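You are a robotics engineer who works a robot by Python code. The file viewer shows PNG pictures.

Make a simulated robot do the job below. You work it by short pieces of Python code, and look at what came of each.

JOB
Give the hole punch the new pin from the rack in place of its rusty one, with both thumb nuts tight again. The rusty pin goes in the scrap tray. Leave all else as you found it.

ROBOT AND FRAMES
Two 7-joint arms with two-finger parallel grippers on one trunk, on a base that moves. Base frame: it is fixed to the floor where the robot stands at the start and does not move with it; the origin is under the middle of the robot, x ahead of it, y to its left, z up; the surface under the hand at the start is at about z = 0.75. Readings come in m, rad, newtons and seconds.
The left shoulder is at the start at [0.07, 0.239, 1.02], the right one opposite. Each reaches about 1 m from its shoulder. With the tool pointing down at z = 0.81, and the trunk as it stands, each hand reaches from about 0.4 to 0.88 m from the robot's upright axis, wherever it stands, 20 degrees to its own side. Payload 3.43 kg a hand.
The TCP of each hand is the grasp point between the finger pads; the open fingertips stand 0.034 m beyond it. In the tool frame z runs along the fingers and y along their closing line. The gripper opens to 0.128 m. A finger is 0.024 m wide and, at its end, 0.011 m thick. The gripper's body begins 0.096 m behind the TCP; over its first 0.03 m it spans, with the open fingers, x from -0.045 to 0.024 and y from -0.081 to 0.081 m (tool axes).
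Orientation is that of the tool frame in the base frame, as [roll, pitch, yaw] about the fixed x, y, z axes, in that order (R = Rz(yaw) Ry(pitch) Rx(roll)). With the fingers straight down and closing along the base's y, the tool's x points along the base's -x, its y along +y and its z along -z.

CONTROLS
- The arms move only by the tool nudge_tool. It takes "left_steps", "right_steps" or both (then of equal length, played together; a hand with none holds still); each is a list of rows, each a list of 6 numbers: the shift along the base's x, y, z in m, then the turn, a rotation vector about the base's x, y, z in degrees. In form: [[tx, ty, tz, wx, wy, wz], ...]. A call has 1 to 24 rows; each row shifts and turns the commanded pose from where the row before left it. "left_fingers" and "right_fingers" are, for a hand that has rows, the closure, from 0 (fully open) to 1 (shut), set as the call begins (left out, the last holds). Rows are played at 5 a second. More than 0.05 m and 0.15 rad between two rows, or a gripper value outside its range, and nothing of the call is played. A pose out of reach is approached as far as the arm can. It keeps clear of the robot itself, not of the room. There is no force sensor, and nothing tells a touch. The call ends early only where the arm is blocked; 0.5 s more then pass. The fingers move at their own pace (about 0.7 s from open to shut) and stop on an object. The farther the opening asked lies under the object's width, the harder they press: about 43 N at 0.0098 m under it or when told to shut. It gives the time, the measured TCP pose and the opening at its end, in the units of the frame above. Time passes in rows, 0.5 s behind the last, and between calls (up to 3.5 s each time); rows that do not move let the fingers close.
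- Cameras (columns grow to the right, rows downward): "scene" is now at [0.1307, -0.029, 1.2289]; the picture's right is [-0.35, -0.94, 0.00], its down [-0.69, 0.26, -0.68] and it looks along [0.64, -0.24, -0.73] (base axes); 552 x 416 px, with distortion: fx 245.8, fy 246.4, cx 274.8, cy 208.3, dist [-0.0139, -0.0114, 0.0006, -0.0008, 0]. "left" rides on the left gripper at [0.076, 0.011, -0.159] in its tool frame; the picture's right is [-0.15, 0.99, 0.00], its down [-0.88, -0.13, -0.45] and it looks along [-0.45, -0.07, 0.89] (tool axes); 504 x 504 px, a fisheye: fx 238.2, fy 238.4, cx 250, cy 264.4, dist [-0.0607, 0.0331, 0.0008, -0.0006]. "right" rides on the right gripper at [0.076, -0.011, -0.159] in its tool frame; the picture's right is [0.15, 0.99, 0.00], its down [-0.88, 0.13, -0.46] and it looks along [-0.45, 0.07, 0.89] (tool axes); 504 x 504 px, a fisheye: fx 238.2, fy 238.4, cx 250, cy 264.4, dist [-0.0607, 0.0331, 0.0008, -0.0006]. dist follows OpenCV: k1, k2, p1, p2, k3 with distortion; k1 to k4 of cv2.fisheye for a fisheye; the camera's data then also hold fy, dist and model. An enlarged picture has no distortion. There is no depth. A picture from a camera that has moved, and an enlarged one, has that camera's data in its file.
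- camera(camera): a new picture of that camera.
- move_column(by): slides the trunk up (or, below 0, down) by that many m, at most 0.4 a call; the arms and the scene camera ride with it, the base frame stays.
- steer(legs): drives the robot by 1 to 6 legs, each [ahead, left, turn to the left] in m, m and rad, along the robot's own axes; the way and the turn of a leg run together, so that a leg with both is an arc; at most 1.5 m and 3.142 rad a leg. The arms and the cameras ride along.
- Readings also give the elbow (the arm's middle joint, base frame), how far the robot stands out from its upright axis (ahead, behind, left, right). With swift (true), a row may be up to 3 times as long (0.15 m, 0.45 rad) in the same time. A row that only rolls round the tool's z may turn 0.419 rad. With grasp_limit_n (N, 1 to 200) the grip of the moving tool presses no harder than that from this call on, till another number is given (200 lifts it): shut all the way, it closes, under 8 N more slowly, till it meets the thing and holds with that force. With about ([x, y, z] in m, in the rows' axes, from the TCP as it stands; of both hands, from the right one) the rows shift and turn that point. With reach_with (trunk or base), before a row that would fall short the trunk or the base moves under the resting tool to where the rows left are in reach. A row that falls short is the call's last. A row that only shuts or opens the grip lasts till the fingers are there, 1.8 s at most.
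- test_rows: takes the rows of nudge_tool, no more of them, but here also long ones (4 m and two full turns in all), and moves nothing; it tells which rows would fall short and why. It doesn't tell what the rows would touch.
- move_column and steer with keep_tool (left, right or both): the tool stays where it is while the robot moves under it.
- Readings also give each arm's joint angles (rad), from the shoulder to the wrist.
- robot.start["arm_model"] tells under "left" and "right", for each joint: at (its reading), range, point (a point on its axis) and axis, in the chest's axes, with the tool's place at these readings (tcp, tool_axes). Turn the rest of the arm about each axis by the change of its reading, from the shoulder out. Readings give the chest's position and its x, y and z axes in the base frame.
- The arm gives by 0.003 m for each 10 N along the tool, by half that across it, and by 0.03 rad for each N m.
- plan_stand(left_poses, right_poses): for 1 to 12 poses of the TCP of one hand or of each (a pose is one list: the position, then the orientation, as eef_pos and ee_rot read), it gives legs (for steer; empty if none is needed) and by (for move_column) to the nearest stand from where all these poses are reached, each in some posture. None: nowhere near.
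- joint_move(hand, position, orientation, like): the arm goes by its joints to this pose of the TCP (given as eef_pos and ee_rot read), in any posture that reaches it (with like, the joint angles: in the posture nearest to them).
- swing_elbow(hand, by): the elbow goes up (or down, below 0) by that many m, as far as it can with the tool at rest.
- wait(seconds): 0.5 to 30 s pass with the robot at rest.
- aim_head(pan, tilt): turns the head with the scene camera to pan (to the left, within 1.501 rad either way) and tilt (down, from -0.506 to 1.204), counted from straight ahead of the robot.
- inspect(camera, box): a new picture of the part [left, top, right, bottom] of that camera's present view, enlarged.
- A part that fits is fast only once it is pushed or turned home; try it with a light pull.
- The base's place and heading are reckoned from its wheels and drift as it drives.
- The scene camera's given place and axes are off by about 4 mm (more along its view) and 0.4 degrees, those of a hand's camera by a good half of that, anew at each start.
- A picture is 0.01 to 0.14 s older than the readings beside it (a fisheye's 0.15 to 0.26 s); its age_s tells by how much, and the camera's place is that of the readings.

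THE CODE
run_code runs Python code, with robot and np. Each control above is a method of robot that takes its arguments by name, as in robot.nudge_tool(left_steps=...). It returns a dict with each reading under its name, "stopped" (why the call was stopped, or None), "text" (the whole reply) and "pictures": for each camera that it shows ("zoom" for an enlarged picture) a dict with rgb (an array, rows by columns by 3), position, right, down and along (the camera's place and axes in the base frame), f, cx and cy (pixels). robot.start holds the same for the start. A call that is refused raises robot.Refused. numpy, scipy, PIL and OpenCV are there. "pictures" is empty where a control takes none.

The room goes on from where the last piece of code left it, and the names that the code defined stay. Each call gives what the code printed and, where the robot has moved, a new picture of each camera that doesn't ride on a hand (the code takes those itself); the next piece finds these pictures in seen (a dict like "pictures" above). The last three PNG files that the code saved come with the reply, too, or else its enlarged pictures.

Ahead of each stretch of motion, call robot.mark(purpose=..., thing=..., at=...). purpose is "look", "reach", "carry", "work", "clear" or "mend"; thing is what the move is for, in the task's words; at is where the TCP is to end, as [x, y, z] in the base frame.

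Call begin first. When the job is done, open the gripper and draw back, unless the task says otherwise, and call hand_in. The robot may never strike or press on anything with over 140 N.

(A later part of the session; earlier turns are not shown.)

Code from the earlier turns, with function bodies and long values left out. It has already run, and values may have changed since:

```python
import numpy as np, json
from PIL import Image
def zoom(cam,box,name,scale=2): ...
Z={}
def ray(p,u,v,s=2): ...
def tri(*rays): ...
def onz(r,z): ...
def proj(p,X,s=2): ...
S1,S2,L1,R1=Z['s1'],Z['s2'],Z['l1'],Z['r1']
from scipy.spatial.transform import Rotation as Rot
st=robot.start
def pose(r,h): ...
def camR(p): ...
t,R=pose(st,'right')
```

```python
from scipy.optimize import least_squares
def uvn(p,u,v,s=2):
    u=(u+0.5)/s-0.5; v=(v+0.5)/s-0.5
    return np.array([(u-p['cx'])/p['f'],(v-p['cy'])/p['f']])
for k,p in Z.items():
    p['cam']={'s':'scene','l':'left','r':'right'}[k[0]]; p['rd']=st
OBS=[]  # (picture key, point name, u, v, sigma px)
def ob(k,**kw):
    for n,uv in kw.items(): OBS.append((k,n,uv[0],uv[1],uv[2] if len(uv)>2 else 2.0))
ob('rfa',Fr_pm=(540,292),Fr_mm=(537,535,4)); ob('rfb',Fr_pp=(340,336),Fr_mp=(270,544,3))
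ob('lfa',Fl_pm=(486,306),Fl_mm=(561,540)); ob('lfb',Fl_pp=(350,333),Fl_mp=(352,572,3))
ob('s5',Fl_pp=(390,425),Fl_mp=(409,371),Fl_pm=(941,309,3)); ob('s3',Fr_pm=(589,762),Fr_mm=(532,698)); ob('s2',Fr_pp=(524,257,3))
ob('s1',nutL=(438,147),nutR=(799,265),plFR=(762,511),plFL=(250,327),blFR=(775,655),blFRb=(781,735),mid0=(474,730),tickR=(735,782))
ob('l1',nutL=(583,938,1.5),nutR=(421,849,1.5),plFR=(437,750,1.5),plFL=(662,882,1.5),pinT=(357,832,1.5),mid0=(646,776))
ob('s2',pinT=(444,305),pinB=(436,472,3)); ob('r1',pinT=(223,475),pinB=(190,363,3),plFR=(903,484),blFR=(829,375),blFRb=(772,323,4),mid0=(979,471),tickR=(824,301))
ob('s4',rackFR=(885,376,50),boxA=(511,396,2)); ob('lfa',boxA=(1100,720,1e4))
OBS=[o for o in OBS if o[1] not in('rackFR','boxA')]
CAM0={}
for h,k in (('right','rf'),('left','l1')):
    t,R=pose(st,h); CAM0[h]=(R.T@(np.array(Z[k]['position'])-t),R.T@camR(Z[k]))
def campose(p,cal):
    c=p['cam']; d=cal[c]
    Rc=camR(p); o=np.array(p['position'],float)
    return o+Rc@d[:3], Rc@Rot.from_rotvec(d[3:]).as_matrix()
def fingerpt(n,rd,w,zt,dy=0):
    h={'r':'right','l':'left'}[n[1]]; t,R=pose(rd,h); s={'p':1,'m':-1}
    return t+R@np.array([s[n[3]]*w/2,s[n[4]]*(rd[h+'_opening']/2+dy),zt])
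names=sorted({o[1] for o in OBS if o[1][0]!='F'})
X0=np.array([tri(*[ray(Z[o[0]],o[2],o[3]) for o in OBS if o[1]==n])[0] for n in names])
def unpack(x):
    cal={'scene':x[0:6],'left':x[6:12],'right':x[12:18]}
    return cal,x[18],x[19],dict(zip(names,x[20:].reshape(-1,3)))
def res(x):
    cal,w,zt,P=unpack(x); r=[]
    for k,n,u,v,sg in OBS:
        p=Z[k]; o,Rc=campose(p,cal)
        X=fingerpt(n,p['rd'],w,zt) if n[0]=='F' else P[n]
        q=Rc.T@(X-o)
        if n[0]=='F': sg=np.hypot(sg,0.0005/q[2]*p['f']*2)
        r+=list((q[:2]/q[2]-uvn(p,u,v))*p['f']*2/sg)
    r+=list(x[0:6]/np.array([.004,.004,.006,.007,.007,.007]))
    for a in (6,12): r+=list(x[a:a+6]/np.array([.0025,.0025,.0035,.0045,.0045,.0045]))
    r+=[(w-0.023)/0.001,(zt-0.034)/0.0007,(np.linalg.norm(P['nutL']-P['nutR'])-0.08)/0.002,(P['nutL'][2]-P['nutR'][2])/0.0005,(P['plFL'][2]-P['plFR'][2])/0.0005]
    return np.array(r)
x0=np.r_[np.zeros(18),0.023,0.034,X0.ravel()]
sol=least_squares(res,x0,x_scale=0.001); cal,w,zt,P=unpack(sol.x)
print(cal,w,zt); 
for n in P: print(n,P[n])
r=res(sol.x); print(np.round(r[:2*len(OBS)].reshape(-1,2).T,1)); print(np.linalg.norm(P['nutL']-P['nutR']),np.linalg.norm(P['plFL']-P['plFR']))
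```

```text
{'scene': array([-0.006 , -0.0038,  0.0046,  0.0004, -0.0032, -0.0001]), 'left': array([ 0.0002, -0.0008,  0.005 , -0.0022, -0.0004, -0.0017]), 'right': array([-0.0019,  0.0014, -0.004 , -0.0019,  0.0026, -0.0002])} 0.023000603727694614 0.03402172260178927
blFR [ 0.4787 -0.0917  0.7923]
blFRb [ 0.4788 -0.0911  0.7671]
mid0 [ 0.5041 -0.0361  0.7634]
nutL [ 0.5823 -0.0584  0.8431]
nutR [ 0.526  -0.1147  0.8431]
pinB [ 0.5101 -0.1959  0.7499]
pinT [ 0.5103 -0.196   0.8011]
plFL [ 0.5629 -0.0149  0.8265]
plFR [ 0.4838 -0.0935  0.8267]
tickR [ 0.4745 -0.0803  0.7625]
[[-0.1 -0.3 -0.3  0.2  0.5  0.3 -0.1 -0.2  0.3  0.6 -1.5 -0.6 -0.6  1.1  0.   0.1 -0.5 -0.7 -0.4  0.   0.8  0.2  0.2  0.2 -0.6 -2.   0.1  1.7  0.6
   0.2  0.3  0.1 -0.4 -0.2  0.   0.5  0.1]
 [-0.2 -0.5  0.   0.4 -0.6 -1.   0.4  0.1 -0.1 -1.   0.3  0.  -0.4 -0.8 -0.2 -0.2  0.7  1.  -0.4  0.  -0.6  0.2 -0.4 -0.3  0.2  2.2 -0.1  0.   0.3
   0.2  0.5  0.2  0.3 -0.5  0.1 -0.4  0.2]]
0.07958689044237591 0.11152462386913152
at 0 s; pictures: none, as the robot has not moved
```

```python
CAL=cal
def cray(p,u,v,s=2,cal=None):
    o,Rc=campose(p,cal or CAL); n=uvn(p,u,v,s); d=Rc@np.array([n[0],n[1],1.]); return o,d/np.linalg.norm(d)
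def cproj(p,X,s=2,cal=None):
    o,Rc=campose(p,cal or CAL); q=Rc.T@(np.array(X)-o)
    return np.array([(p['cx']+p['f']*q[0]/q[2]+0.5)*s-0.5,(p['cy']+p['f']*q[1]/q[2]+0.5)*s-0.5])
O=(P['nutL']+P['nutR'])/2; O[2]=0.75
U=P['plFL']-P['plFR']; U[2]=0; U/=np.linalg.norm(U); V=np.cross([0,0,1],U)
print(O,U,V,np.degrees(np.arctan2(U[1],U[0])))
def loc(X): X=np.array(X)-O; return np.array([X@U,X@V,X[2]])*1000
def glob(u,v,z): return O+(U*u+V*v+np.array([0,0,z]))/1000
def onplane(r,n,c):
    o,d=r; return o+d*((c-o)@n)/(d@n)
for n in P: print(n,loc(P[n]))
print('plBR',loc(onz(cray(S1,908,301),0.8266)))
print('pl FR bottom',loc(onplane(cray(S1,762,533),U,P['plFR'])))
print('cheekR outer top back',loc(onplane(cray(S1,651,271),U,glob(-14,0,0))),'front',loc(onplane(cray(S1,604,335),U,glob(-14,0,0))),'front bottom',loc(onz(cray(S1,606,378),0.8266)),'back bottom',loc(onz(cray(S1,657,315),0.8266)))
print('lever back top R',loc(tri(cray(S1,625,272),cray(L1,494,862))[0]),'L',loc(tri(cray(S1,538,244),cray(L1,536,884))[0]))
print('rivet L',[loc(onplane(cray(L1,555,878),U,glob(u,0,0))) for u in (13,15,17)])
print('rivet R',[loc(onplane(cray(S1,632,327),U,glob(-u,0,0))) for u in (13,15,17)])
print('handle R',loc(onplane(cray(S1,408,576),U,glob(-30,0,0))),'L',loc(onplane(cray(L1,581,748),U,glob(30,0,0))))
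print('spring R base',loc(onz(cray(S1,724,577),0.7922)))
print('nut width',[loc(onz(cray(S1,*q),0.8425)) for q in ((732,272),(868,268),(803,313),(798,221))])
print('nut bottom front',loc(onplane(cray(S1,803,352),np.array([1,0,0]),onz(cray(S1,803,313),0.8425))))
print('base corners',[loc(onz(cray(S1,*q),0.7625)) for q in ((168,675),(972,515))])
print('tray',[onz(cray(Z['s3'],*q),0.772) for q in ((386,503),(497,306),(292,350),(600,482))],onz(cray(Z['s3'],390,553),0.75))
print('rack',[onz(cray(S1,*q),0.75) for q in ((95,332),(33,182),(395,70))])
for q in ([[0,0,0,0,0,20]]*18,[[0,0,0,0,0,-20]]*18):
    t,R=pose(st,'right'); d=np.array([0.526,-0.1147,0.864])-t
    print(robot.test_rows(right_steps=[list(d)+[0,0,0]]+q)['text'])
```

```text
[ 0.5541 -0.0866  0.75  ] [0.7098 0.7044 0.    ] [-0.7044  0.7098  0.    ] 44.77827543199339
blFR [-57.2096  49.4748  42.298 ]
blFRb [-56.6985  49.8037  17.0949]
mid0 [-0.0264 71.0739 13.3972]
nutL [39.7932  0.1367 93.1258]
nutR [-39.7932  -0.1367  93.1381]
pinB [-108.2878  -46.5982   -0.098 ]
pinT [-108.2168  -46.8462   51.0677]
plFL [56.6721 44.6596 76.5284]
plFR [-54.8524  44.6596  76.6864]
tickR [-52.1567  60.583   12.5231]
plBR [-54.5022 -14.4887  76.6   ]
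pl FR bottom [-54.8524  45.1325  71.4907]
cheekR outer top back [-14.      10.8983  90.7873] front [-14.      28.2115  89.7117] front bottom [-12.1448  27.4048  76.6   ] back bottom [-12.4342   8.9515  76.6   ]
lever back top R [-9.9307 13.477  91.158 ] L [ 9.5291 13.2977 90.0925]
rivet L [array([13.    , 18.6249, 83.7427]), array([15.    , 20.8634, 86.8363]), array([17.    , 23.102 , 89.9299])]
rivet R [array([-13.    ,  18.102 ,  82.0296]), array([-15.    ,  20.7623,  85.3418]), array([-17.    ,  23.4226,  88.654 ])]
handle R [-30.     108.9668 116.8598] L [ 30.     107.5166 116.8242]
spring R base [-39.3746  36.9398  42.2   ]
nut width [array([-28.9539,   6.2641,  92.5   ]), array([-51.5708,  -5.2674,  92.5   ]), array([-46.1439,  10.2501,  92.5   ]), array([-33.5828, -11.0622,  92.5   ])]
nut bottom front [-45.629   10.769   82.4142]
base corners [array([63.3774, 84.8107, 12.5   ]), array([-63.7169, -19.7037,  12.5   ])]
tray [array([ 0.6705, -0.4038,  0.772 ]), array([ 0.7576, -0.4956,  0.772 ]), array([ 0.7581, -0.4167,  0.772 ]), array([ 0.6565, -0.4726,  0.772 ])] [ 0.672  -0.4101  0.75  ]
rack [array([0.6552, 0.0199, 0.75  ]), array([0.7113, 0.0269, 0.75  ]), array([ 0.7214, -0.0624,  0.75  ])]
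right hand would fall short: row 5, 6, 7, 8, 9, 10, 11, 12, 13, 14 (row 5: joint 6, 7 at its end (1 is at the shoulder); short by 0.001 m and 0.07 rad; another posture of the arm reaches the last pose; with reach_with the robot looks for a place from which the rows are in reach)
right hand would fall short: row 17, 18, 19 (row 17: joint 3, 7 at its end (1 is at the shoulder); short by 0.002 m and 0.384 rad; another posture of the arm reaches the last pose; with reach_with the robot looks for a place from which the rows are in reach)
at 0 s; pictures: scene
```

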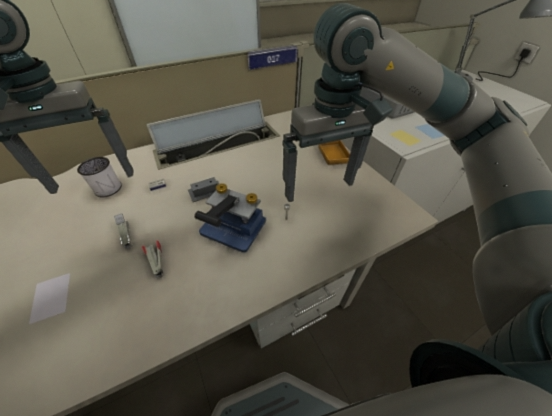

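```python
import cv2
from PIL import ImageDraw
LAST=dict(st)
CMD={h:{'p':np.array(st[h+'_eef_pos'],float),'psi':0.0} for h in('left','right')}
LOG=[]
def psi_of(rd,h):
    t,R=pose(rd,h); return np.degrees(np.arctan2(-R[1,0],-R[0,0]))
def ease(n):
    # trapezoid speed profile, n increments summing to 1
    if n<=2: return np.ones(n)/n
    k=min(3,n//3); wv=np.ones(n)
    for i in range(k): wv[i]=wv[-1-i]=(i+1)/(k+1)
    return wv/wv.sum()
def path_rows(h,pts,dpsi=0,n=None,vmax=0.03,wmax=8.4,start=None):
    """rows along a smoothed polyline from the commanded pose through pts, turning dpsi on the way"""
    Pp=np.array([CMD[h]['p'] if start is None else start]+[np.array(q,float) for q in pts])
    L=np.r_[0,np.cumsum(np.linalg.norm(np.diff(Pp,axis=0),axis=1))]
    if n is None:
        n=1
        while ease(n).max()*L[-1]>vmax or ease(n).max()*abs(dpsi)>wmax: n+=1
    s=np.r_[0,np.cumsum(ease(n))]
    if L[-1]<1e-9: Q=np.repeat(Pp[:1],n+1,0)
    else: Q=np.array([np.interp(s*L[-1],L,Pp[:,i]) for i in range(3)]).T
    return [list(map(float,Q[i+1]-Q[i]))+[0.,0.,float((s[i+1]-s[i])*dpsi)] for i in range(n)]
def play(h,rows,opening=None,quiet=False,**kw):
    global LAST
    a={h+'_steps':rows}
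    if opening is not None: a[h+'_fingers']=float(np.clip(1-opening/0.128,0,1))
    r=robot.nudge_tool(**a,**kw); LAST=r
    A=np.array(rows); CMD[h]['p']=CMD[h]['p']+A[:,:3].sum(0); CMD[h]['psi']+=A[:,5].sum()
    t,R=pose(r,h); e=(psi_of(r,h)-CMD[h]['psi']+180)%360-180
    LOG.append((h,CMD[h]['p'].copy(),CMD[h]['psi'],r))
    if not quiet or r['stopped']:
        print(f"t={r['time']} {h} pos",t,'err mm',np.round((t-CMD[h]['p'])*1000,1),f"psi {CMD[h]['psi']:.1f} err {e:.2f}",'tilt',np.round(R[:2,2],4),'open',r[h+'_opening'],'q',r[h+'_joint angles'],'stopped',r['stopped'])
    return r
def shot(cam,box,name,scale=2,save=True):
    z=robot.inspect(camera=cam, box=[int(b) for b in box]); p=z['pictures']['zoom']; p['cam']=cam; p['rd']=LAST
    p['cmd']={h:(CMD[h]['p'].copy(),CMD[h]['psi']) for h in CMD}
    Z[name]=p
    if save:
        im=Image.fromarray(p['rgb']); im.resize((im.width*scale,im.height*scale),Image.LANCZOS).save(name+'.png')
    return p
def topview(p,c,z,half=0.02,res=0.0001,cal=None):
    """picture p warped on the level plane z round c: x to the right, y up"""
    g=np.arange(-half,half+1e-9,res); xx,yy=np.meshgrid(c[0]+g,c[1]-g)
    o,Rc=campose(p,cal or CAL); q=(np.stack([xx,yy,np.full_like(xx,z)],-1)-o)@Rc
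    return cv2.remap(p['rgb'],(p['cx']+p['f']*q[...,0]/q[...,2]).astype('f4'),(p['cy']+p['f']*q[...,1]/q[...,2]).astype('f4'),cv2.INTER_CUBIC)
a=np.hstack([topview(S1,P[n],0.8425,res=0.00008) for n in('nutL','nutR')]); Image.fromarray(np.clip(a*1.5,0,255).astype('u1')).save('tv.png')
for nm in('nutR','nutL'):
    d=P[nm]+[0,0,0.026]-CMD['right']['p']
    for a0,a1 in((-270,30),(-255,45),(-285,45)):
        rows=[list(d*0.5+[0,0,0.015])+[0,0,a0/2],list(d*0.5-[0,0,0.015])+[0,0,a0/2]]+[[0,0,0,0,0,(a1-a0)/15]]*15+[[0,0,0.04,0,0,0]]
        print(nm,a0,a1,robot.test_rows(right_steps=[list(map(float,r)) for r in rows])['text'])
```

```text
nutR -270 30 every row is in reach
nutR -255 45 every row is in reach
nutR -285 45 every row is in reach
nutL -270 30 every row is in reach
nutL -255 45 every row is in reach
nutL -285 45 every row is in reach
at 0 s; pictures: scene, tv.png
```

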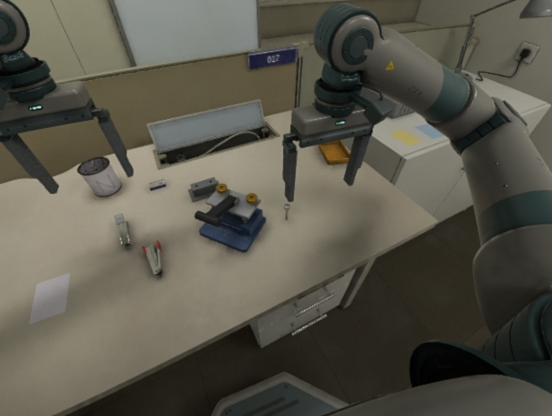

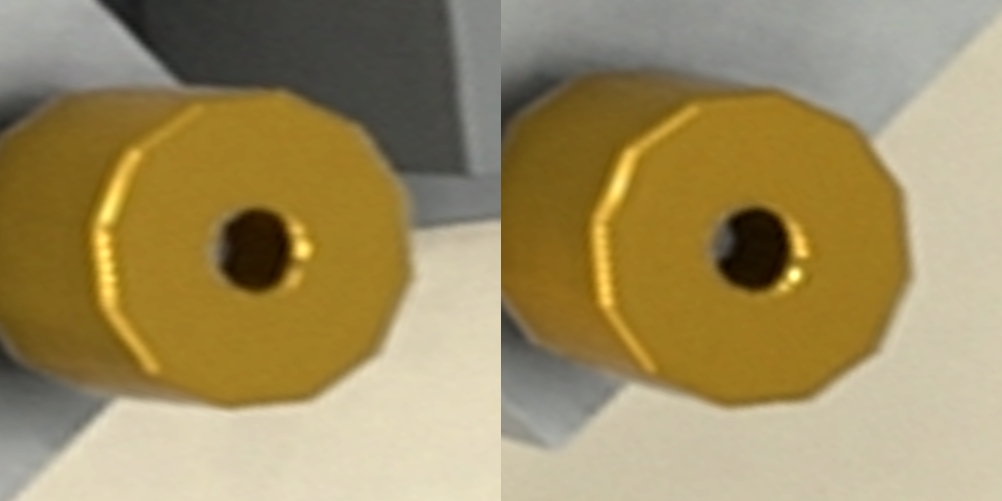

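```python
NR=P['nutR'].copy(); NL=P['nutL'].copy()
robot.mark(purpose='reach',thing='right thumb nut',at=[float(NR[0]),float(NR[1]),0.869])
tgt=[NR[0],NR[1],0.908]
try:
    r=play('right',path_rows('right',[tgt],-130,wmax=15),opening=0.036)
except robot.Refused as e:
    print('refused',e)
    r=play('right',path_rows('right',[tgt],-130),opening=0.036)
p=shot('right',[190,190,330,330],'a1')
t,R=pose(r,'right'); print(R.T@(np.array(p['position'])-t),(R.T@camR(p)).T, p['age_s'])
print(r['chest position'],r['right_elbow'])
p=shot('scene',[195,160,305,243],'sa1')
print(cproj(Z['a1'],NR),cproj(Z['a1'],NL))
```

```text
refused row 3 steps farther than a row can; nothing moved
t=5.0 right pos [ 0.5233 -0.114   0.9094] err mm [-2.7  0.7  1.4] psi -130.0 err 0.31 tilt [-0.0029  0.0037] open 0.0352 q [1.845, 0.567, -1.564, 1.969, -1.299, 1.618, 0.532] stopped None
[ 0.0753 -0.0103 -0.1586] [[ 0.1453  0.9894  0.0014]
 [-0.881   0.1301 -0.4549]
 [-0.4502  0.0648  0.8906]] 0.226
[0.0035, -0.0003, 1.0193] [0.4367, -0.4438, 1.1216]
[452.6855 292.2015] [ 604.2904 -285.2355]
at 5 s; pictures: scene, a1.png, sa1.png
```

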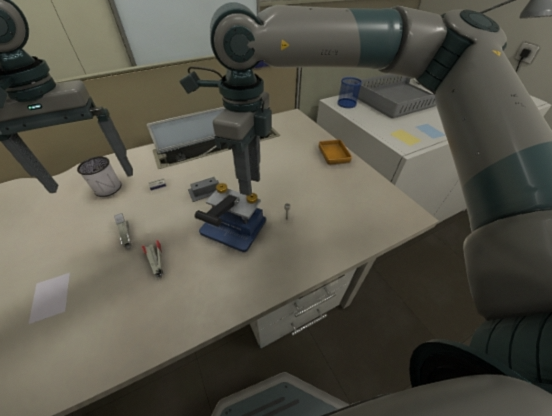

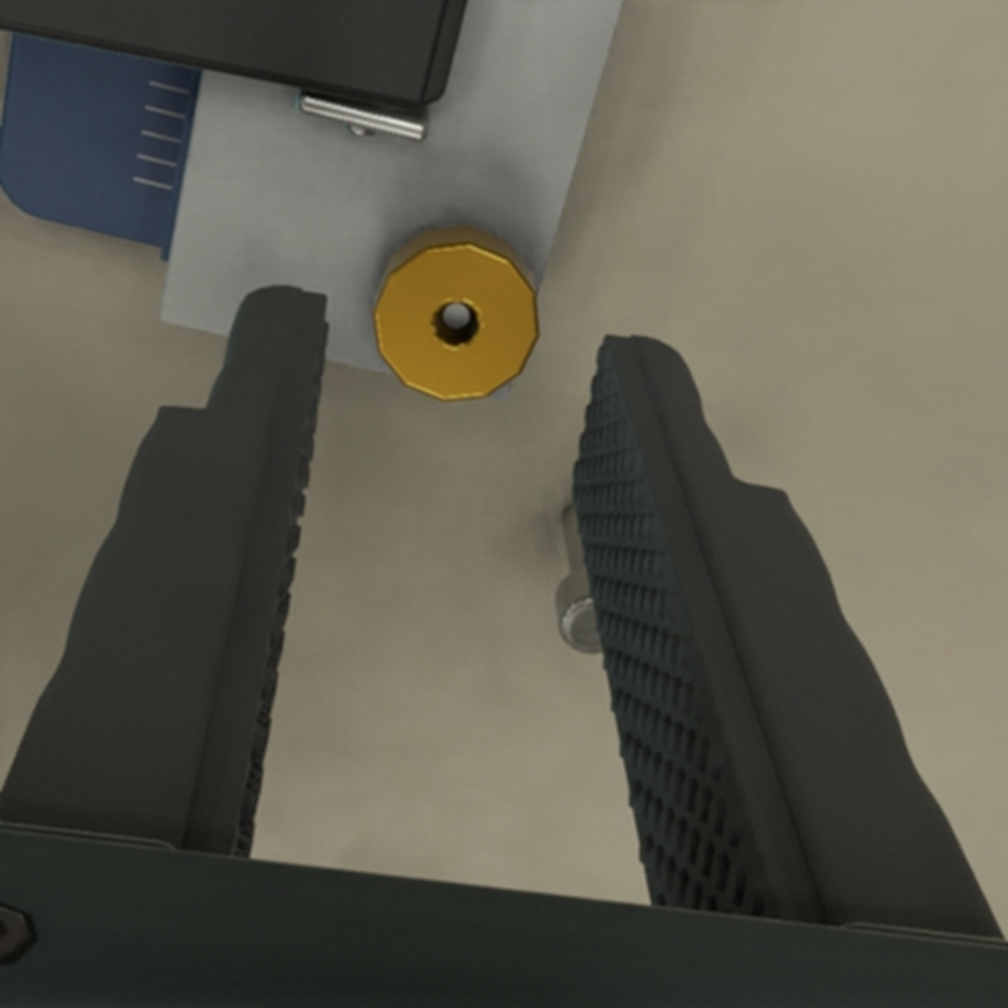

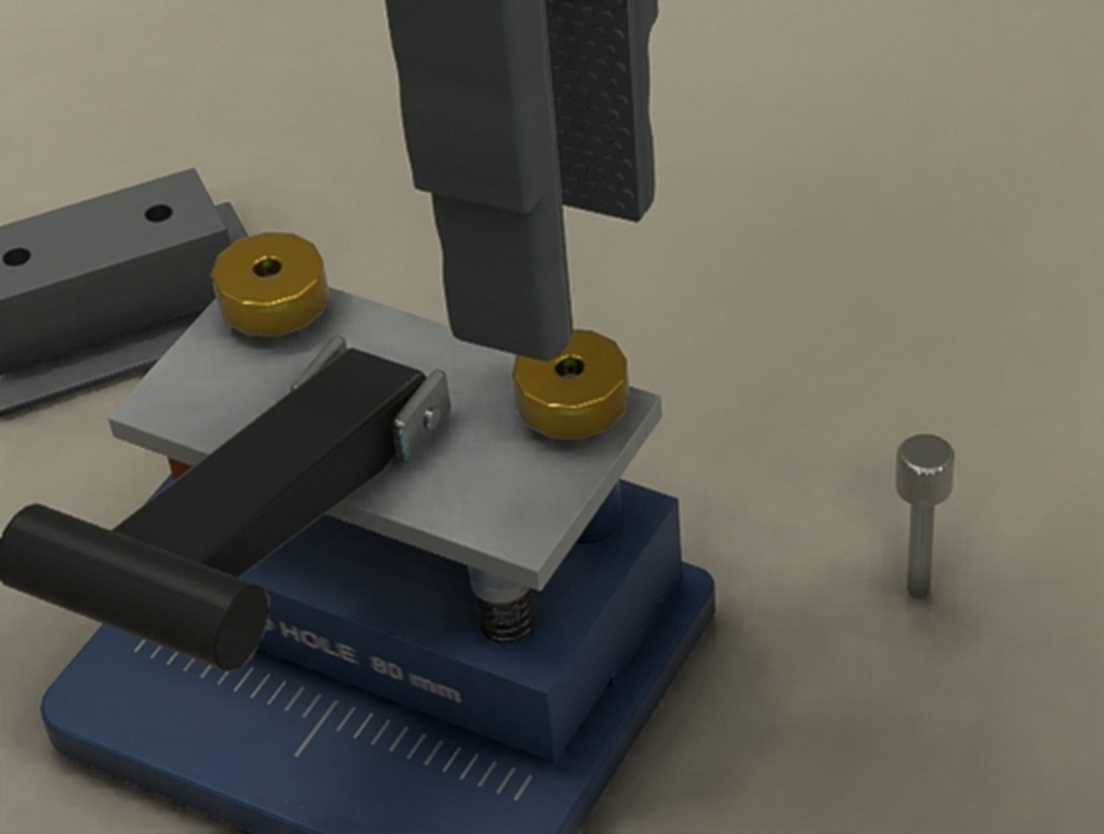

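```python
for k in('s1','sa1','rf','a1'):
    p=Z[k]; print(k,p['position'],p['right'],p['down'],p['along'])
print(r['text'])
print(cproj(Z['sa1'],NR),cproj(Z['sa1'],NL),cproj(Z['sa1'],P['pinT']),cproj(Z['sa1'],P['plFR']))
p=shot('right',[205,190,295,280],'a1z')
p=shot('left',[20,170,110,260],'la1')
```

```text
s1 [ 0.1307 -0.029   1.2289] [-0.3531 -0.9356  0.0011] [-0.685   0.2577 -0.6815] [ 0.6373 -0.2414 -0.7318]
sa1 [ 0.131  -0.0284  1.2277] [-0.3531 -0.9356  0.0017] [-0.6851  0.2574 -0.6814] [ 0.6371 -0.2418 -0.7319]
rf [ 0.3832 -0.2603  1.0705] [-0.1469  0.9891 -0.0005] [0.881  0.131  0.4547] [ 0.4498  0.0664 -0.8907]
a1 [ 0.5639 -0.0501  1.0681] [ 0.8541 -0.5201 -0.0059] [-0.4613 -0.7627  0.4534] [-0.2402 -0.3846 -0.8913]
time: 5.0
left_eef_pos: [0.6107, 0.1831, 0.9453]
left_ee_rot: [3.141, -0.002, -3.141]
left_opening: 0.1282
left_joint angles: [1.59, 0.567, -1.14, 1.679, 1.637, -2.007, 1.129]
left_elbow: [0.4459, 0.4426, 1.0388]
right_eef_pos: [0.5233, -0.114, 0.9094]
right_ee_rot: [-3.137, -0.001, 0.878]
right_opening: 0.0352
right_joint angles: [1.845, 0.567, -1.564, 1.969, -1.299, 1.618, 0.532]
right_elbow: [0.4367, -0.4438, 1.1216]
right joints allow a turn about the tool's z of: [2.967, -3.491]
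trunk travel left (down, up): [-0.5, 0.44]
robot x, y, heading: [0.001, -0.0012, -0.001]
stands out: [0.665, 0.299, 0.528, 0.508]
chest position: [0.0035, -0.0003, 1.0193]
chest axes: [[1.0, 0.0, -0.0045], [0.0, 1.0, -0.0001], [0.0045, 0.0001, 1.0]]
head pan, tilt: [-0.361, 0.817]
[569.4963 365.785 ] [266.8114 266.8323] [926.4192 451.1655] [537.4779 573.2928]
at 5 s; pictures: a1z.png, la1.png
```

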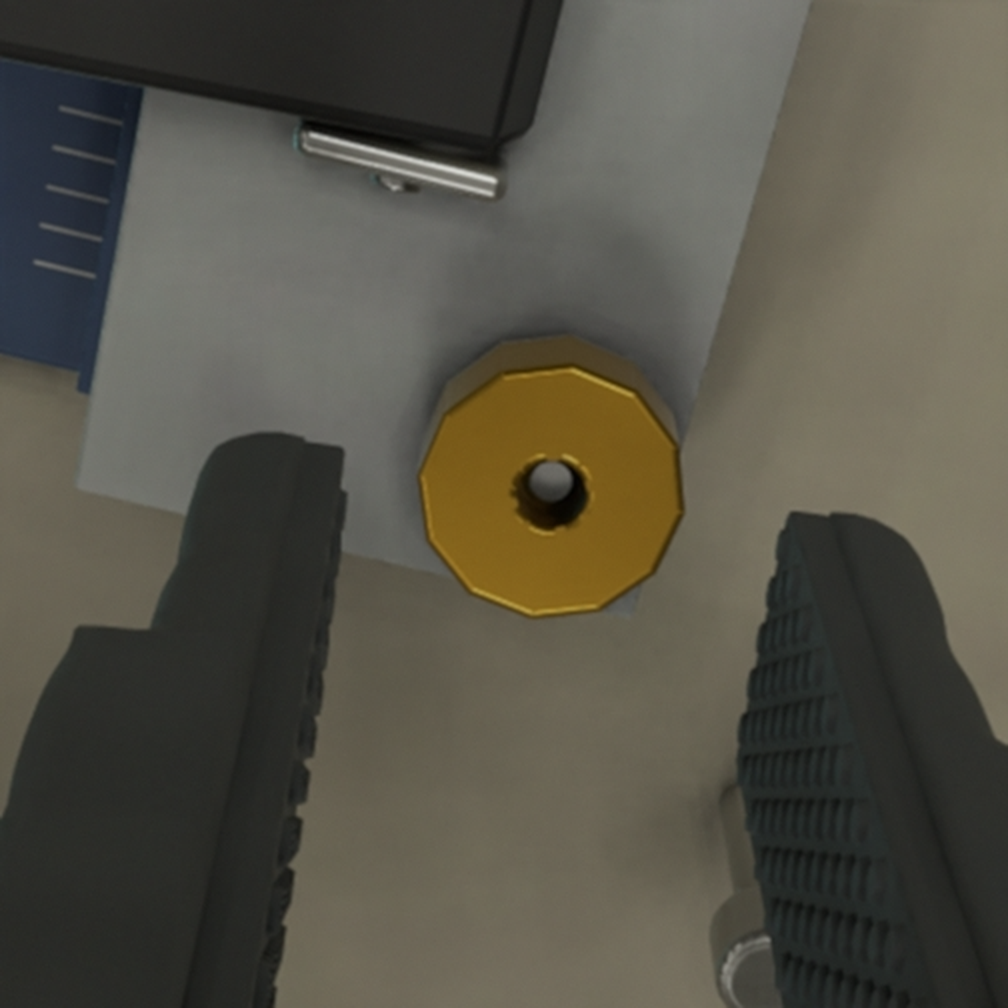

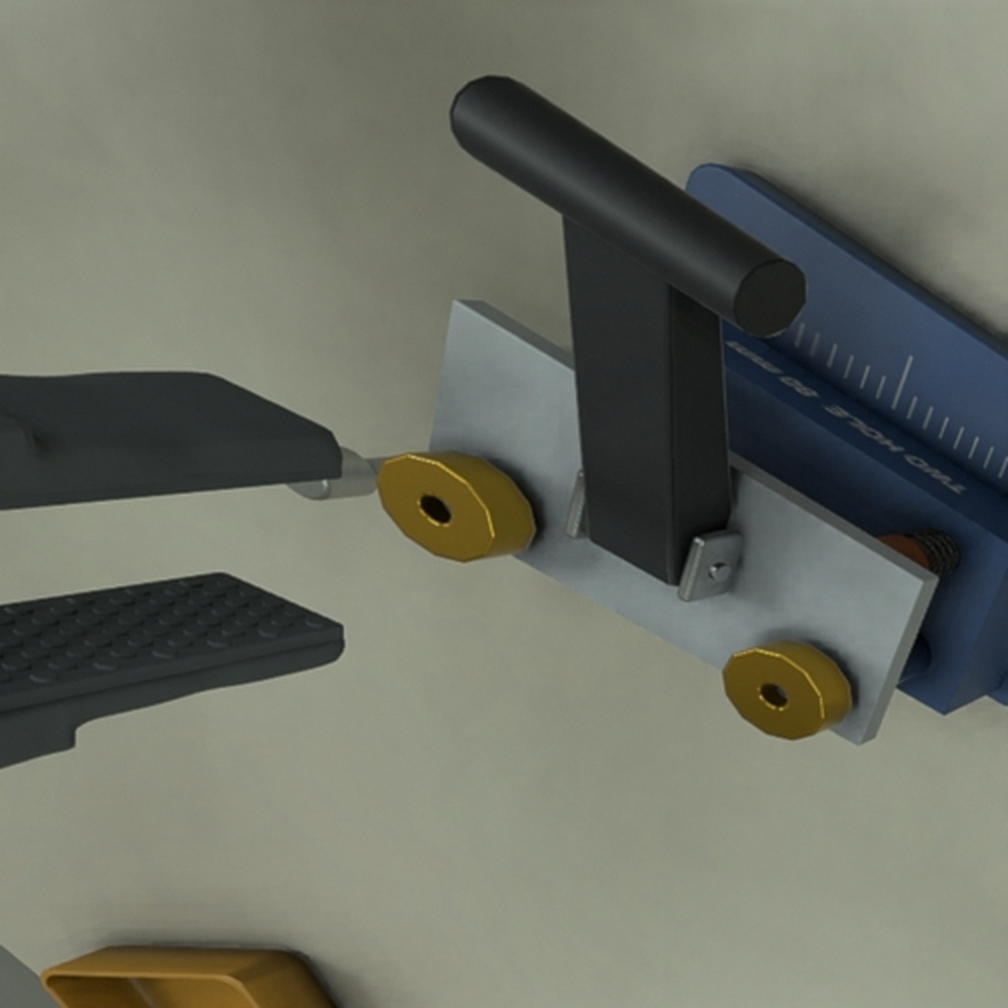

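```python
ob('a1z',nutR=(552,492),plFR=(78,487),plBR=(633,618,3),tickR=(35,262),Fr_pm=(343,448),Fr_pp=(790,513),pinB=(735,799,5))
ob('la1',nutR=(435,510),nutL=(773,695),plFR=(454,300),plFL=(922,578),plBL=(862,744),mid0=(910,354),Fr_pp=(343,625,4),Fr_mp=(225,573,4),Fr_pm=(341,476,4))
ob('sa1',nutR=(569,367),nutL=(266,267),plFR=(538,573),plFL=(109,420),plBR=(661,396),pinT=(925,451),pinB=(918,590,3),blFR=(548,694),blFRb=(553,760),mid0=(297,756),tickR=(516,799),Fr_mp=(637,221,3))
ob('s1',plBR=(908,301)); ob('l1',plBL=(628,961))
for k in Z:
    if 'cmd' not in Z[k]: Z[k]['cmd']={h:(np.array(st[h+'_eef_pos'],float),0.0) for h in('left','right')}
NOM={'left':np.array([0.076,0.011,-0.159]),'right':np.array([0.076,-0.011,-0.159])}
RN={h:(Rot.from_matrix([CAM0[h][1]]+([pose(r,'right')[1].T@camR(Z['a1'])] if h=='right' else [])).mean().as_matrix()) for h in NOM}
Rdown=np.diag([-1.,1,-1])
def Rz(a): return Rot.from_euler('z',a,degrees=True).as_matrix()
def ba(verbose=True,extra=None):
    global MOUNT,PT,ST,FING,OFF
    keys=sorted({o[0] for o in OBS}); times=sorted({Z[k]['rd']['time'] for k in keys})
    names=sorted({o[1] for o in OBS if o[1][0]!='F'})
    idx={};x0=[]
    def var(n,v): idx[n]=slice(len(x0),len(x0)+len(v)); x0.extend(v)
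    for h in NOM: var(('m',h),[0]*6); var(('off',h),[0]*3)
    var('sc',[0]*6); var('fing',[0.023,0.034,0.0005])
    need=set()
    for k,n,*_ in OBS:
        T=Z[k]['rd']['time']; need.add((T,Z[k]['cam']))
        if n[0]=='F': need.add((T,{'r':'right','l':'left'}[n[1]]))
    need=sorted(need); RD={Z[k]['rd']['time']:Z[k] for k in keys}
    for s in need: var(s,[0]*7)
    for n in names:
        rs=[cray(Z[o[0]],o[2],o[3]) for o in OBS if o[1]==n]
        var(n,list(PT[n] if n in PT else tri(*rs)[0]))
    s0=(np.array(Z['s1']['position']),camR(Z['s1']))
    rv=lambda v:Rot.from_rotvec(v).as_matrix()
    RDP={(T,h):pose(RD[T]['rd'],h) for T,h in need if h!='scene'}
    CP={}
    for k in keys: CP[(Z[k]['rd']['time'],Z[k]['cam'])]=(np.array(Z[k]['position']),camR(Z[k]))
    UV=[uvn(Z[k],u,v) for k,n,u,v,sg in OBS]
    def state(x):
        M={h:(NOM[h]+x[idx[('m',h)]][:3],RN[h]@rv(x[idx[('m',h)]][3:])) for h in NOM}
        S={};C={}
        for T,h in need:
            d=x[idx[(T,h)]]
            if h=='scene':
                e=x[idx['sc']]; C[(T,h)]=(s0[0]+e[:3]+d[:3],rv(e[3:]+d[3:6])@s0[1])
            else:
                t,R=RDP[(T,h)]; t=t+d[:3]; R=rv(d[3:6])@R
                S[(T,h)]=(t,R,RD[T]['rd'][h+'_opening']+d[6]); C[(T,h)]=(t+R@M[h][0],R@M[h][1])
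        return M,S,C
    def res(x):
        M,S,C=state(x); w,zt,dy=x[idx['fing']]; r=[]; sgn={'p':1,'m':-1}
        for (k,n,u,v,sg),uv in zip(OBS,UV):
            p=Z[k]; T=p['rd']['time']; o,Rc=C[(T,p['cam'])]
            if n[0]=='F':
                t,R,op=S[(T,{'r':'right','l':'left'}[n[1]])]; X=t+R@np.array([sgn[n[3]]*w/2,sgn[n[4]]*(op/2+dy),zt])
            else: X=x[idx[n]]
            q=Rc.T@(X-o); r+=list((q[:2]/q[2]-uv)*p['f']*2/sg)
        for h in NOM:
            r+=list(x[idx[('m',h)]]/np.array([.002,.002,.002,.004,.004,.004]))+list(x[idx[('off',h)]]/0.001)
        r+=list(x[idx['sc']]/np.array([.005,.005,.005,.007,.007,.007]))
        r+=[(w-0.023)/0.001,(zt-0.034)/0.0005,dy/0.001]
        for T,h in need:
            d=x[idx[(T,h)]]
            if h=='scene': r+=list(d/np.array([.0004]*3+[.0008]*3+[1]))
            else:
                r+=list(d/np.array([.001]*3+[.0012]*3+[.0004]))
                t,R,op=S[(T,h)]; r+=list((t-RD[T]['cmd'][h][0]-x[idx[('off',h)]])/0.0007)
                if (T,h) in CP: r+=list((t+R@NOM[h]-CP[(T,h)][0])/0.0012)
        g=lambda n:x[idx[n]]
        r+=[(np.linalg.norm(g('nutL')-g('nutR'))-0.08)/0.0003,(g('nutL')[2]-g('nutR')[2])/0.0003]+[(g(n)[2]-g('plFR')[2])/0.0003 for n in('plFL','plBL','plBR')]
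        if extra: r+=extra(g)
        return np.array(r)
    sol=least_squares(res,np.array(x0,float),x_scale=0.001,loss='soft_l1',f_scale=2)
    x=sol.x; MOUNT,S,C=state(x); PT={n:x[idx[n]].copy() for n in names}; ST=(S,C); FING=x[idx['fing']]; OFF={h:x[idx[('off',h)]] for h in NOM}
    rr=res(x)[:2*len(OBS)].reshape(-1,2)
    if verbose:
        print('rms',np.sqrt((rr**2).mean()),'bad',[(o[0],o[1],np.round(e,1).tolist()) for o,e in zip(OBS,rr) if np.abs(e).max()>2.2])
        print('fing',FING,'off',OFF,'scene',x[idx['sc']]); 
        for h in NOM: print('mount',h,x[idx[('m',h)]])
        for (T,h),(t,R,op) in S.items(): print(T,h,t,'-cmd',np.round((t-RD[T]['cmd'][h][0])*1000,1),'tilt',R[:2,2],round(op,4))
        for n in PT: print(n,PT[n])
PT=dict(P)
ba()
t,R,op=ST[0][(5.0,'right')]; print('nutR rel tool',R.T@(PT['nutR']-t),PT['nutR']-t)
```

```text
rms 0.5998703242132457 bad [('l1', 'plFR', [-2.7, -0.5]), ('l1', 'plFL', [-4.1, 0.7])]
fing [0.0233 0.0342 0.001 ] off {'left': array([0.0002, 0.0006, 0.0003]), 'right': array([-0.0013, -0.0001,  0.0004])} scene [ 0.0056  0.0032  0.001   0.0033 -0.      0.0014]
mount left [-0.0013  0.0015  0.0006 -0.0005  0.0009  0.0022]
mount right [ 0.003  -0.0042 -0.0064  0.0002  0.0014  0.0001]
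0.0 left [0.6108 0.1828 0.9458] -cmd [0.2 0.2 0.5] tilt [-0.0003  0.    ] 0.1282
0.0 right [ 0.4595 -0.2474  0.9123] -cmd [-1.5 -0.6  0.3] tilt [-0.0009  0.002 ] 0.1275
5.0 left [0.611  0.1838 0.9455] -cmd [0.4 1.2 0.2] tilt [-0.0019  0.0006] 0.1282
5.0 right [ 0.5243 -0.1144  0.9087] -cmd [-1.7  0.3  0.7] tilt [-0.0027  0.0039] 0.0354
blFR [ 0.4764 -0.0919  0.7936]
blFRb [ 0.4766 -0.0913  0.7685]
mid0 [ 0.502  -0.036   0.7644]
nutL [ 0.5813 -0.0588  0.8437]
nutR [ 0.5247 -0.1151  0.8436]
pinB [ 0.5081 -0.1963  0.7507]
pinT [ 0.5084 -0.1965  0.802 ]
plBL [ 0.6015 -0.056   0.8288]
plBR [ 0.5226 -0.1355  0.8288]
plFL [ 0.56   -0.0154  0.8288]
plFR [ 0.4813 -0.094   0.8288]
tickR [ 0.4721 -0.0805  0.7641]
nutR rel tool [-0.0004  0.0011  0.0651] [ 0.0004 -0.0007 -0.0651]
at 5 s; pictures: none, as the robot has not moved
```

```python
def bray(k,u,v):
    p=Z[k]; o,Rc=ST[1][(p['rd']['time'],p['cam'])]; n=uvn(p,u,v); d=Rc@np.array([n[0],n[1],1.]); return o,d/np.linalg.norm(d)
O=(PT['nutL']+PT['nutR'])/2; O[2]=0.7507
U=PT['nutL']-PT['nutR']+PT['plFL']-PT['plFR']; U[2]=0; U/=np.linalg.norm(U); V=np.cross([0,0,1],U)
print('cheek back',loc(tri(bray('sa1',441,372),bray('a1z',499,184))[0]),'front',loc(tri(bray('sa1',399,421),bray('a1z',305,139))[0]))
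for n in('nutR','plFR','plBR','plBL','plFL'): print(n,loc(PT[n]))
c=CMD['right']['p']; 
tg=np.array([c[0]+0.0003,c[1]-0.0006,c[2]-0.039])
rows=path_rows('right',[tg+[0,0,0.015]],-133.3)
rows+=[[0,0,-0.006,0,0,0],[0,0,-0.006,0,0,0],[0,0,-0.003,0,0,0]]
print(len(rows))
robot.mark(purpose='reach',thing='right thumb nut',at=tg.tolist())
r=play('right',rows,opening=0.032)
p=shot('right',[200,205,290,295],'a2'); p=shot('scene',[205,170,297,239],'sa2'); p=shot('left',[20,170,110,260],'la2')
```

```text
cheek back [-13.2538  11.6683  90.663 ] front [-13.2771  29.7079  91.7469]
nutR [-39.9227   0.0573  92.9298]
plFR [-55.7137  45.6557  78.0561]
plBR [-55.8616 -12.913   78.1343]
plBL [ 56.182  -12.3635  78.0563]
plFL [55.4275 45.7702 78.0802]
22
t=10.0 right pos [ 0.5229 -0.1154  0.87  ] err mm [-3.4 -0.1  1. ] psi -263.3 err 0.22 tilt [ 0.0017 -0.0008] open 0.0315 q [1.958, 0.55, -1.827, 2.004, -1.293, 1.395, 2.838] stopped None
at 10 s; pictures: scene, a2.png, sa2.png, la2.png
```

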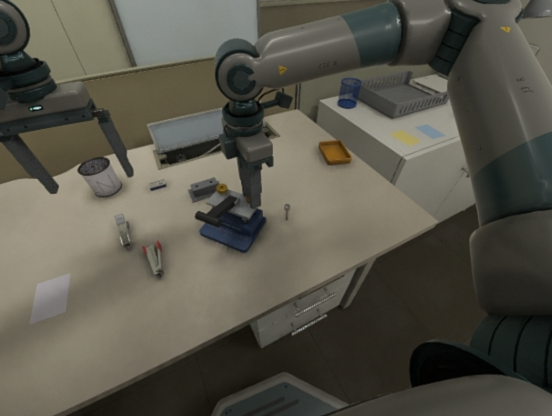

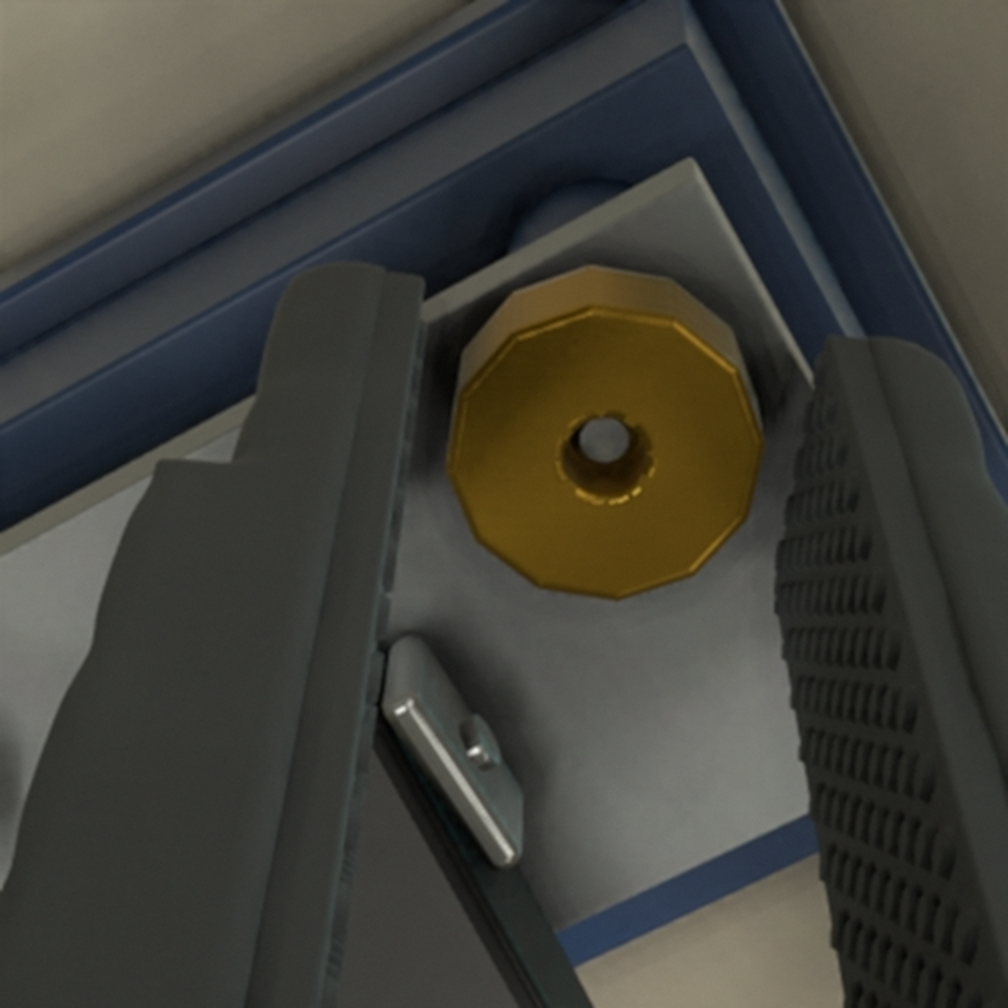

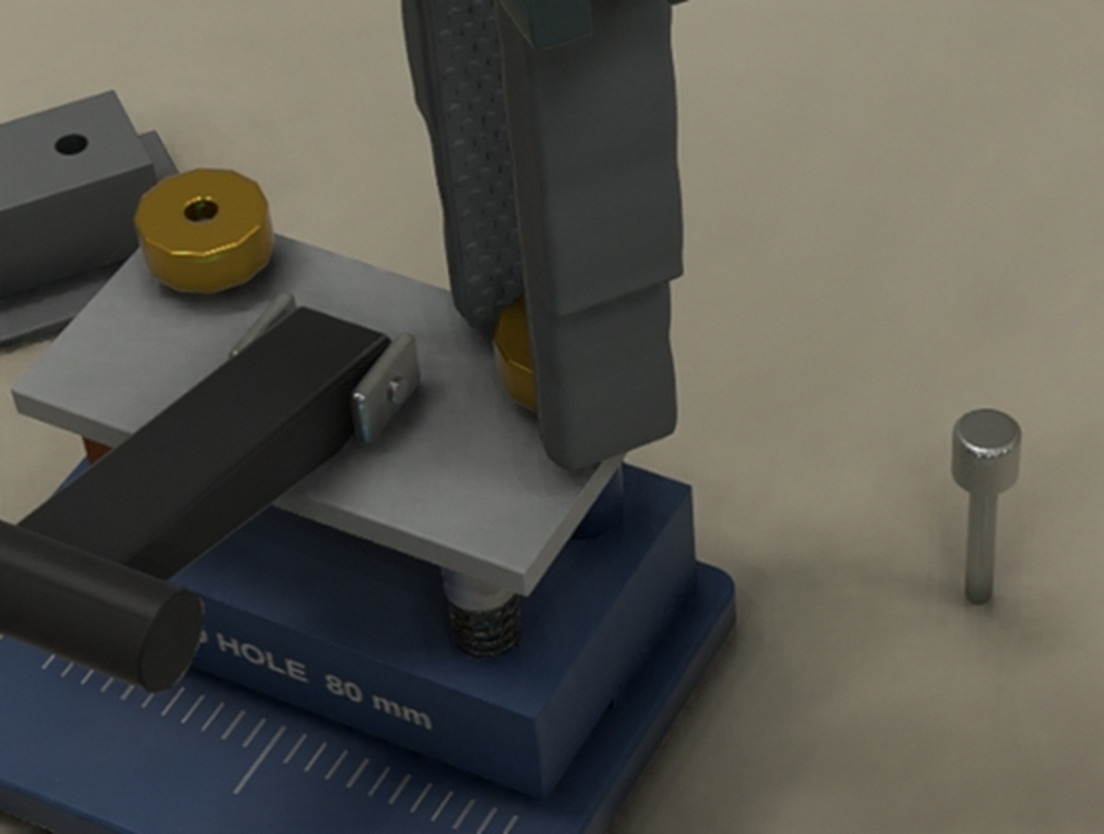

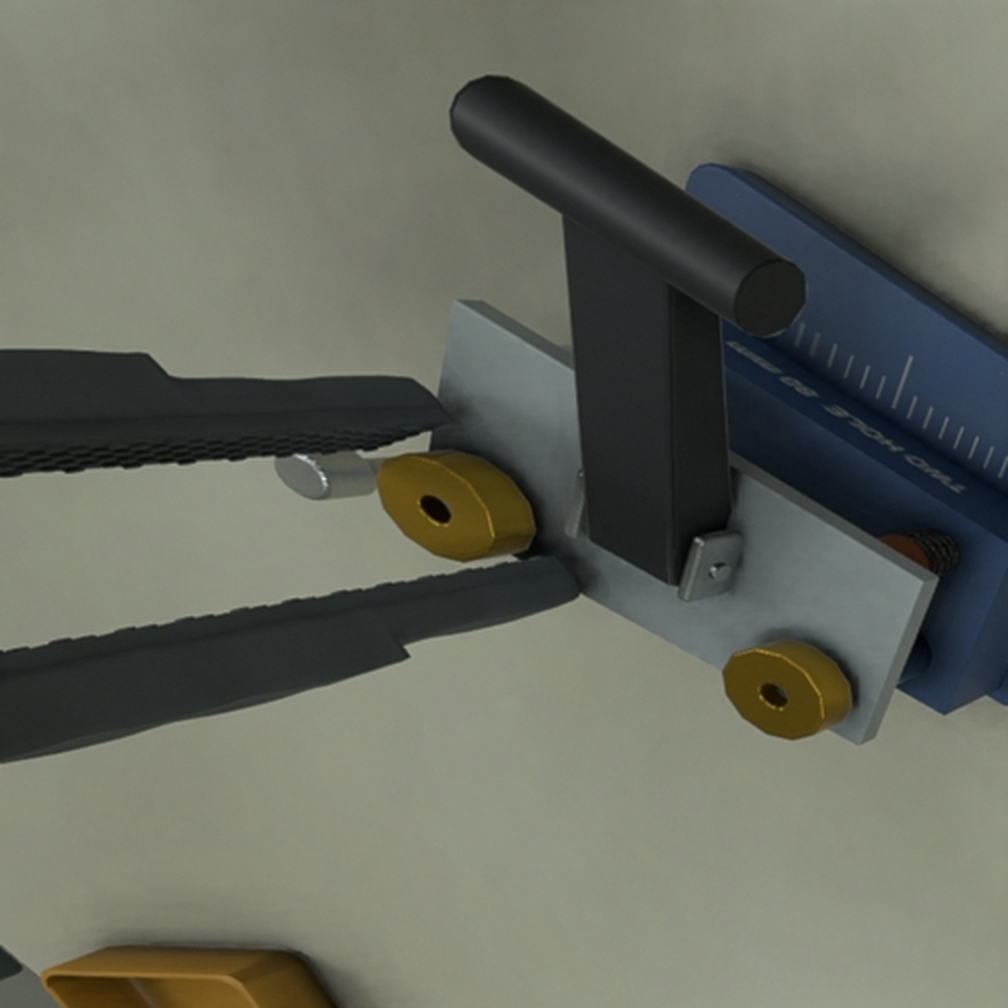

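```python
ob('a2',nutR=(605,450),plBR=(693,158),Fr_pm=(424,277),Fr_pp=(829,336))
ob('la2',nutR=(435,510),nutL=(773,695),plFR=(454,300),plFL=(922,578),plBL=(862,744),mid0=(910,354),pinT=(302,476),Fr_mp=(452,417,3))
ob('sa2',nutL=(201,209),plFR=(525,575),plFL=(14,391),pinT=(987,430),pinB=(979,594,3),blFR=(537,714),blFRb=(543,797),mid0=(235,793),Fr_mm=(476,329,4))
OBS=[o for o in OBS if not(o[0]=='l1' and o[1] in('plFR','plFL','plBL'))]
ba()
t,R,op=ST[0][(10.0,'right')]; print('nutR rel tool',R.T@(PT['nutR']-t),PT['nutR']-t)
def tray_(k,u,v):
    p=Z[k]; o,Rm=MOUNT[p['cam']]; n=uvn(p,u,v); d=Rm@np.array([n[0],n[1],1.]); return o,d/np.linalg.norm(d)
for z in(0.025,0.026,0.027): print(z,onz(tray_('a2',605,450),z))
print(onz(tray_('a2',424,277),0.0342),onz(tray_('a2',829,336),0.0342))
```

```text
rms 0.4814946373020911 bad [('sa2', 'Fr_mm', [-2.5, -1.1])]
fing [0.0232 0.0342 0.0009] off {'left': array([0.0003, 0.0007, 0.0002]), 'right': array([-0.0017, -0.0001,  0.0006])} scene [0.0054 0.0015 0.0014 0.0044 0.0002 0.0032]
mount left [-0.0012  0.0017  0.0011 -0.0019  0.0001  0.0026]
mount right [ 0.0027 -0.0043 -0.0059 -0.0001  0.0019 -0.0001]
0.0 left [0.6109 0.1829 0.9453] -cmd [0.3 0.3 0. ] tilt [-0.0001  0.0003] 0.1282
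0.0 right [ 0.4593 -0.2481  0.9123] -cmd [-1.7 -1.3  0.3] tilt [-0.0009  0.0016] 0.1274
5.0 left [0.6109 0.1836 0.9456] -cmd [0.3 1.  0.3] tilt [-0.002   0.0003] 0.1282
5.0 right [ 0.5243 -0.1149  0.9087] -cmd [-1.7 -0.2  0.7] tilt [-0.0025  0.0037] 0.0355
10.0 left [0.6109 0.1836 0.9455] -cmd [0.3 1.  0.2] tilt [-0.002   0.0004] 0.1282
10.0 right [ 0.5239 -0.1141  0.8701] -cmd [-2.4  1.2  1.1] tilt [ 0.0014 -0.0003] 0.0316
blFR [ 0.4763 -0.0927  0.7935]
blFRb [ 0.4766 -0.092   0.768 ]
mid0 [ 0.502  -0.0366  0.7638]
nutL [ 0.5813 -0.0595  0.8432]
nutR [ 0.5246 -0.1158  0.8431]
pinB [ 0.5081 -0.197   0.7504]
pinT [ 0.5088 -0.1972  0.8009]
plBL [ 0.6016 -0.0569  0.8283]
plBR [ 0.5227 -0.1367  0.8282]
plFL [ 0.5598 -0.0162  0.8284]
plFR [ 0.4812 -0.0947  0.8283]
tickR [ 0.472  -0.0813  0.7637]
nutR rel tool [ 0.0018 -0.0005  0.027 ] [ 0.0007 -0.0017 -0.027 ]
0.025 [ 0.0026 -0.0005  0.025 ]
0.026 [ 0.0022 -0.0004  0.026 ]
0.027 [ 0.0018 -0.0004  0.027 ]
[ 0.0116 -0.0166  0.0342] [0.0115 0.0168 0.0342]
at 10 s; pictures: none, as the robot has not moved
```

```python
robot.mark(purpose='work',thing='right thumb nut',at=(CMD['right']['p']+[0.0005,-0.0014,-0.0005]).tolist())
r=play('right',[[0.0005,-0.0014,-0.0005,0,0,0]],opening=0.030,quiet=True)
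r=play('right',[[0,0,0,0,0,0]],opening=0.0,grasp_limit_n=25)
r=play('right',[[0,0,0,0,0,a] for a in(3,6,7,8,6)])
p=shot('right',[200,205,290,295],'a3'); p=shot('scene',[205,170,297,239],'sa3'); p=shot('left',[20,170,110,260],'la3')
```

```text
t=11.3 right pos [ 0.5239 -0.1151  0.8711] err mm [-2.9  1.6  2.6] psi -263.3 err 0.22 tilt [-0.0005 -0.0011] open 0.025 q [1.958, 0.552, -1.827, 2.0, -1.292, 1.396, 2.833] stopped None
t=12.8 right pos [ 0.5243 -0.1169  0.87  ] err mm [-2.5 -0.2  1.5] psi -233.3 err -0.04 tilt [ 0.0021 -0.0022] open 0.0251 q [1.916, 0.56, -1.77, 2.002, -1.314, 1.442, 2.327] stopped None
at 13 s; pictures: scene, a3.png, sa3.png, la3.png
```

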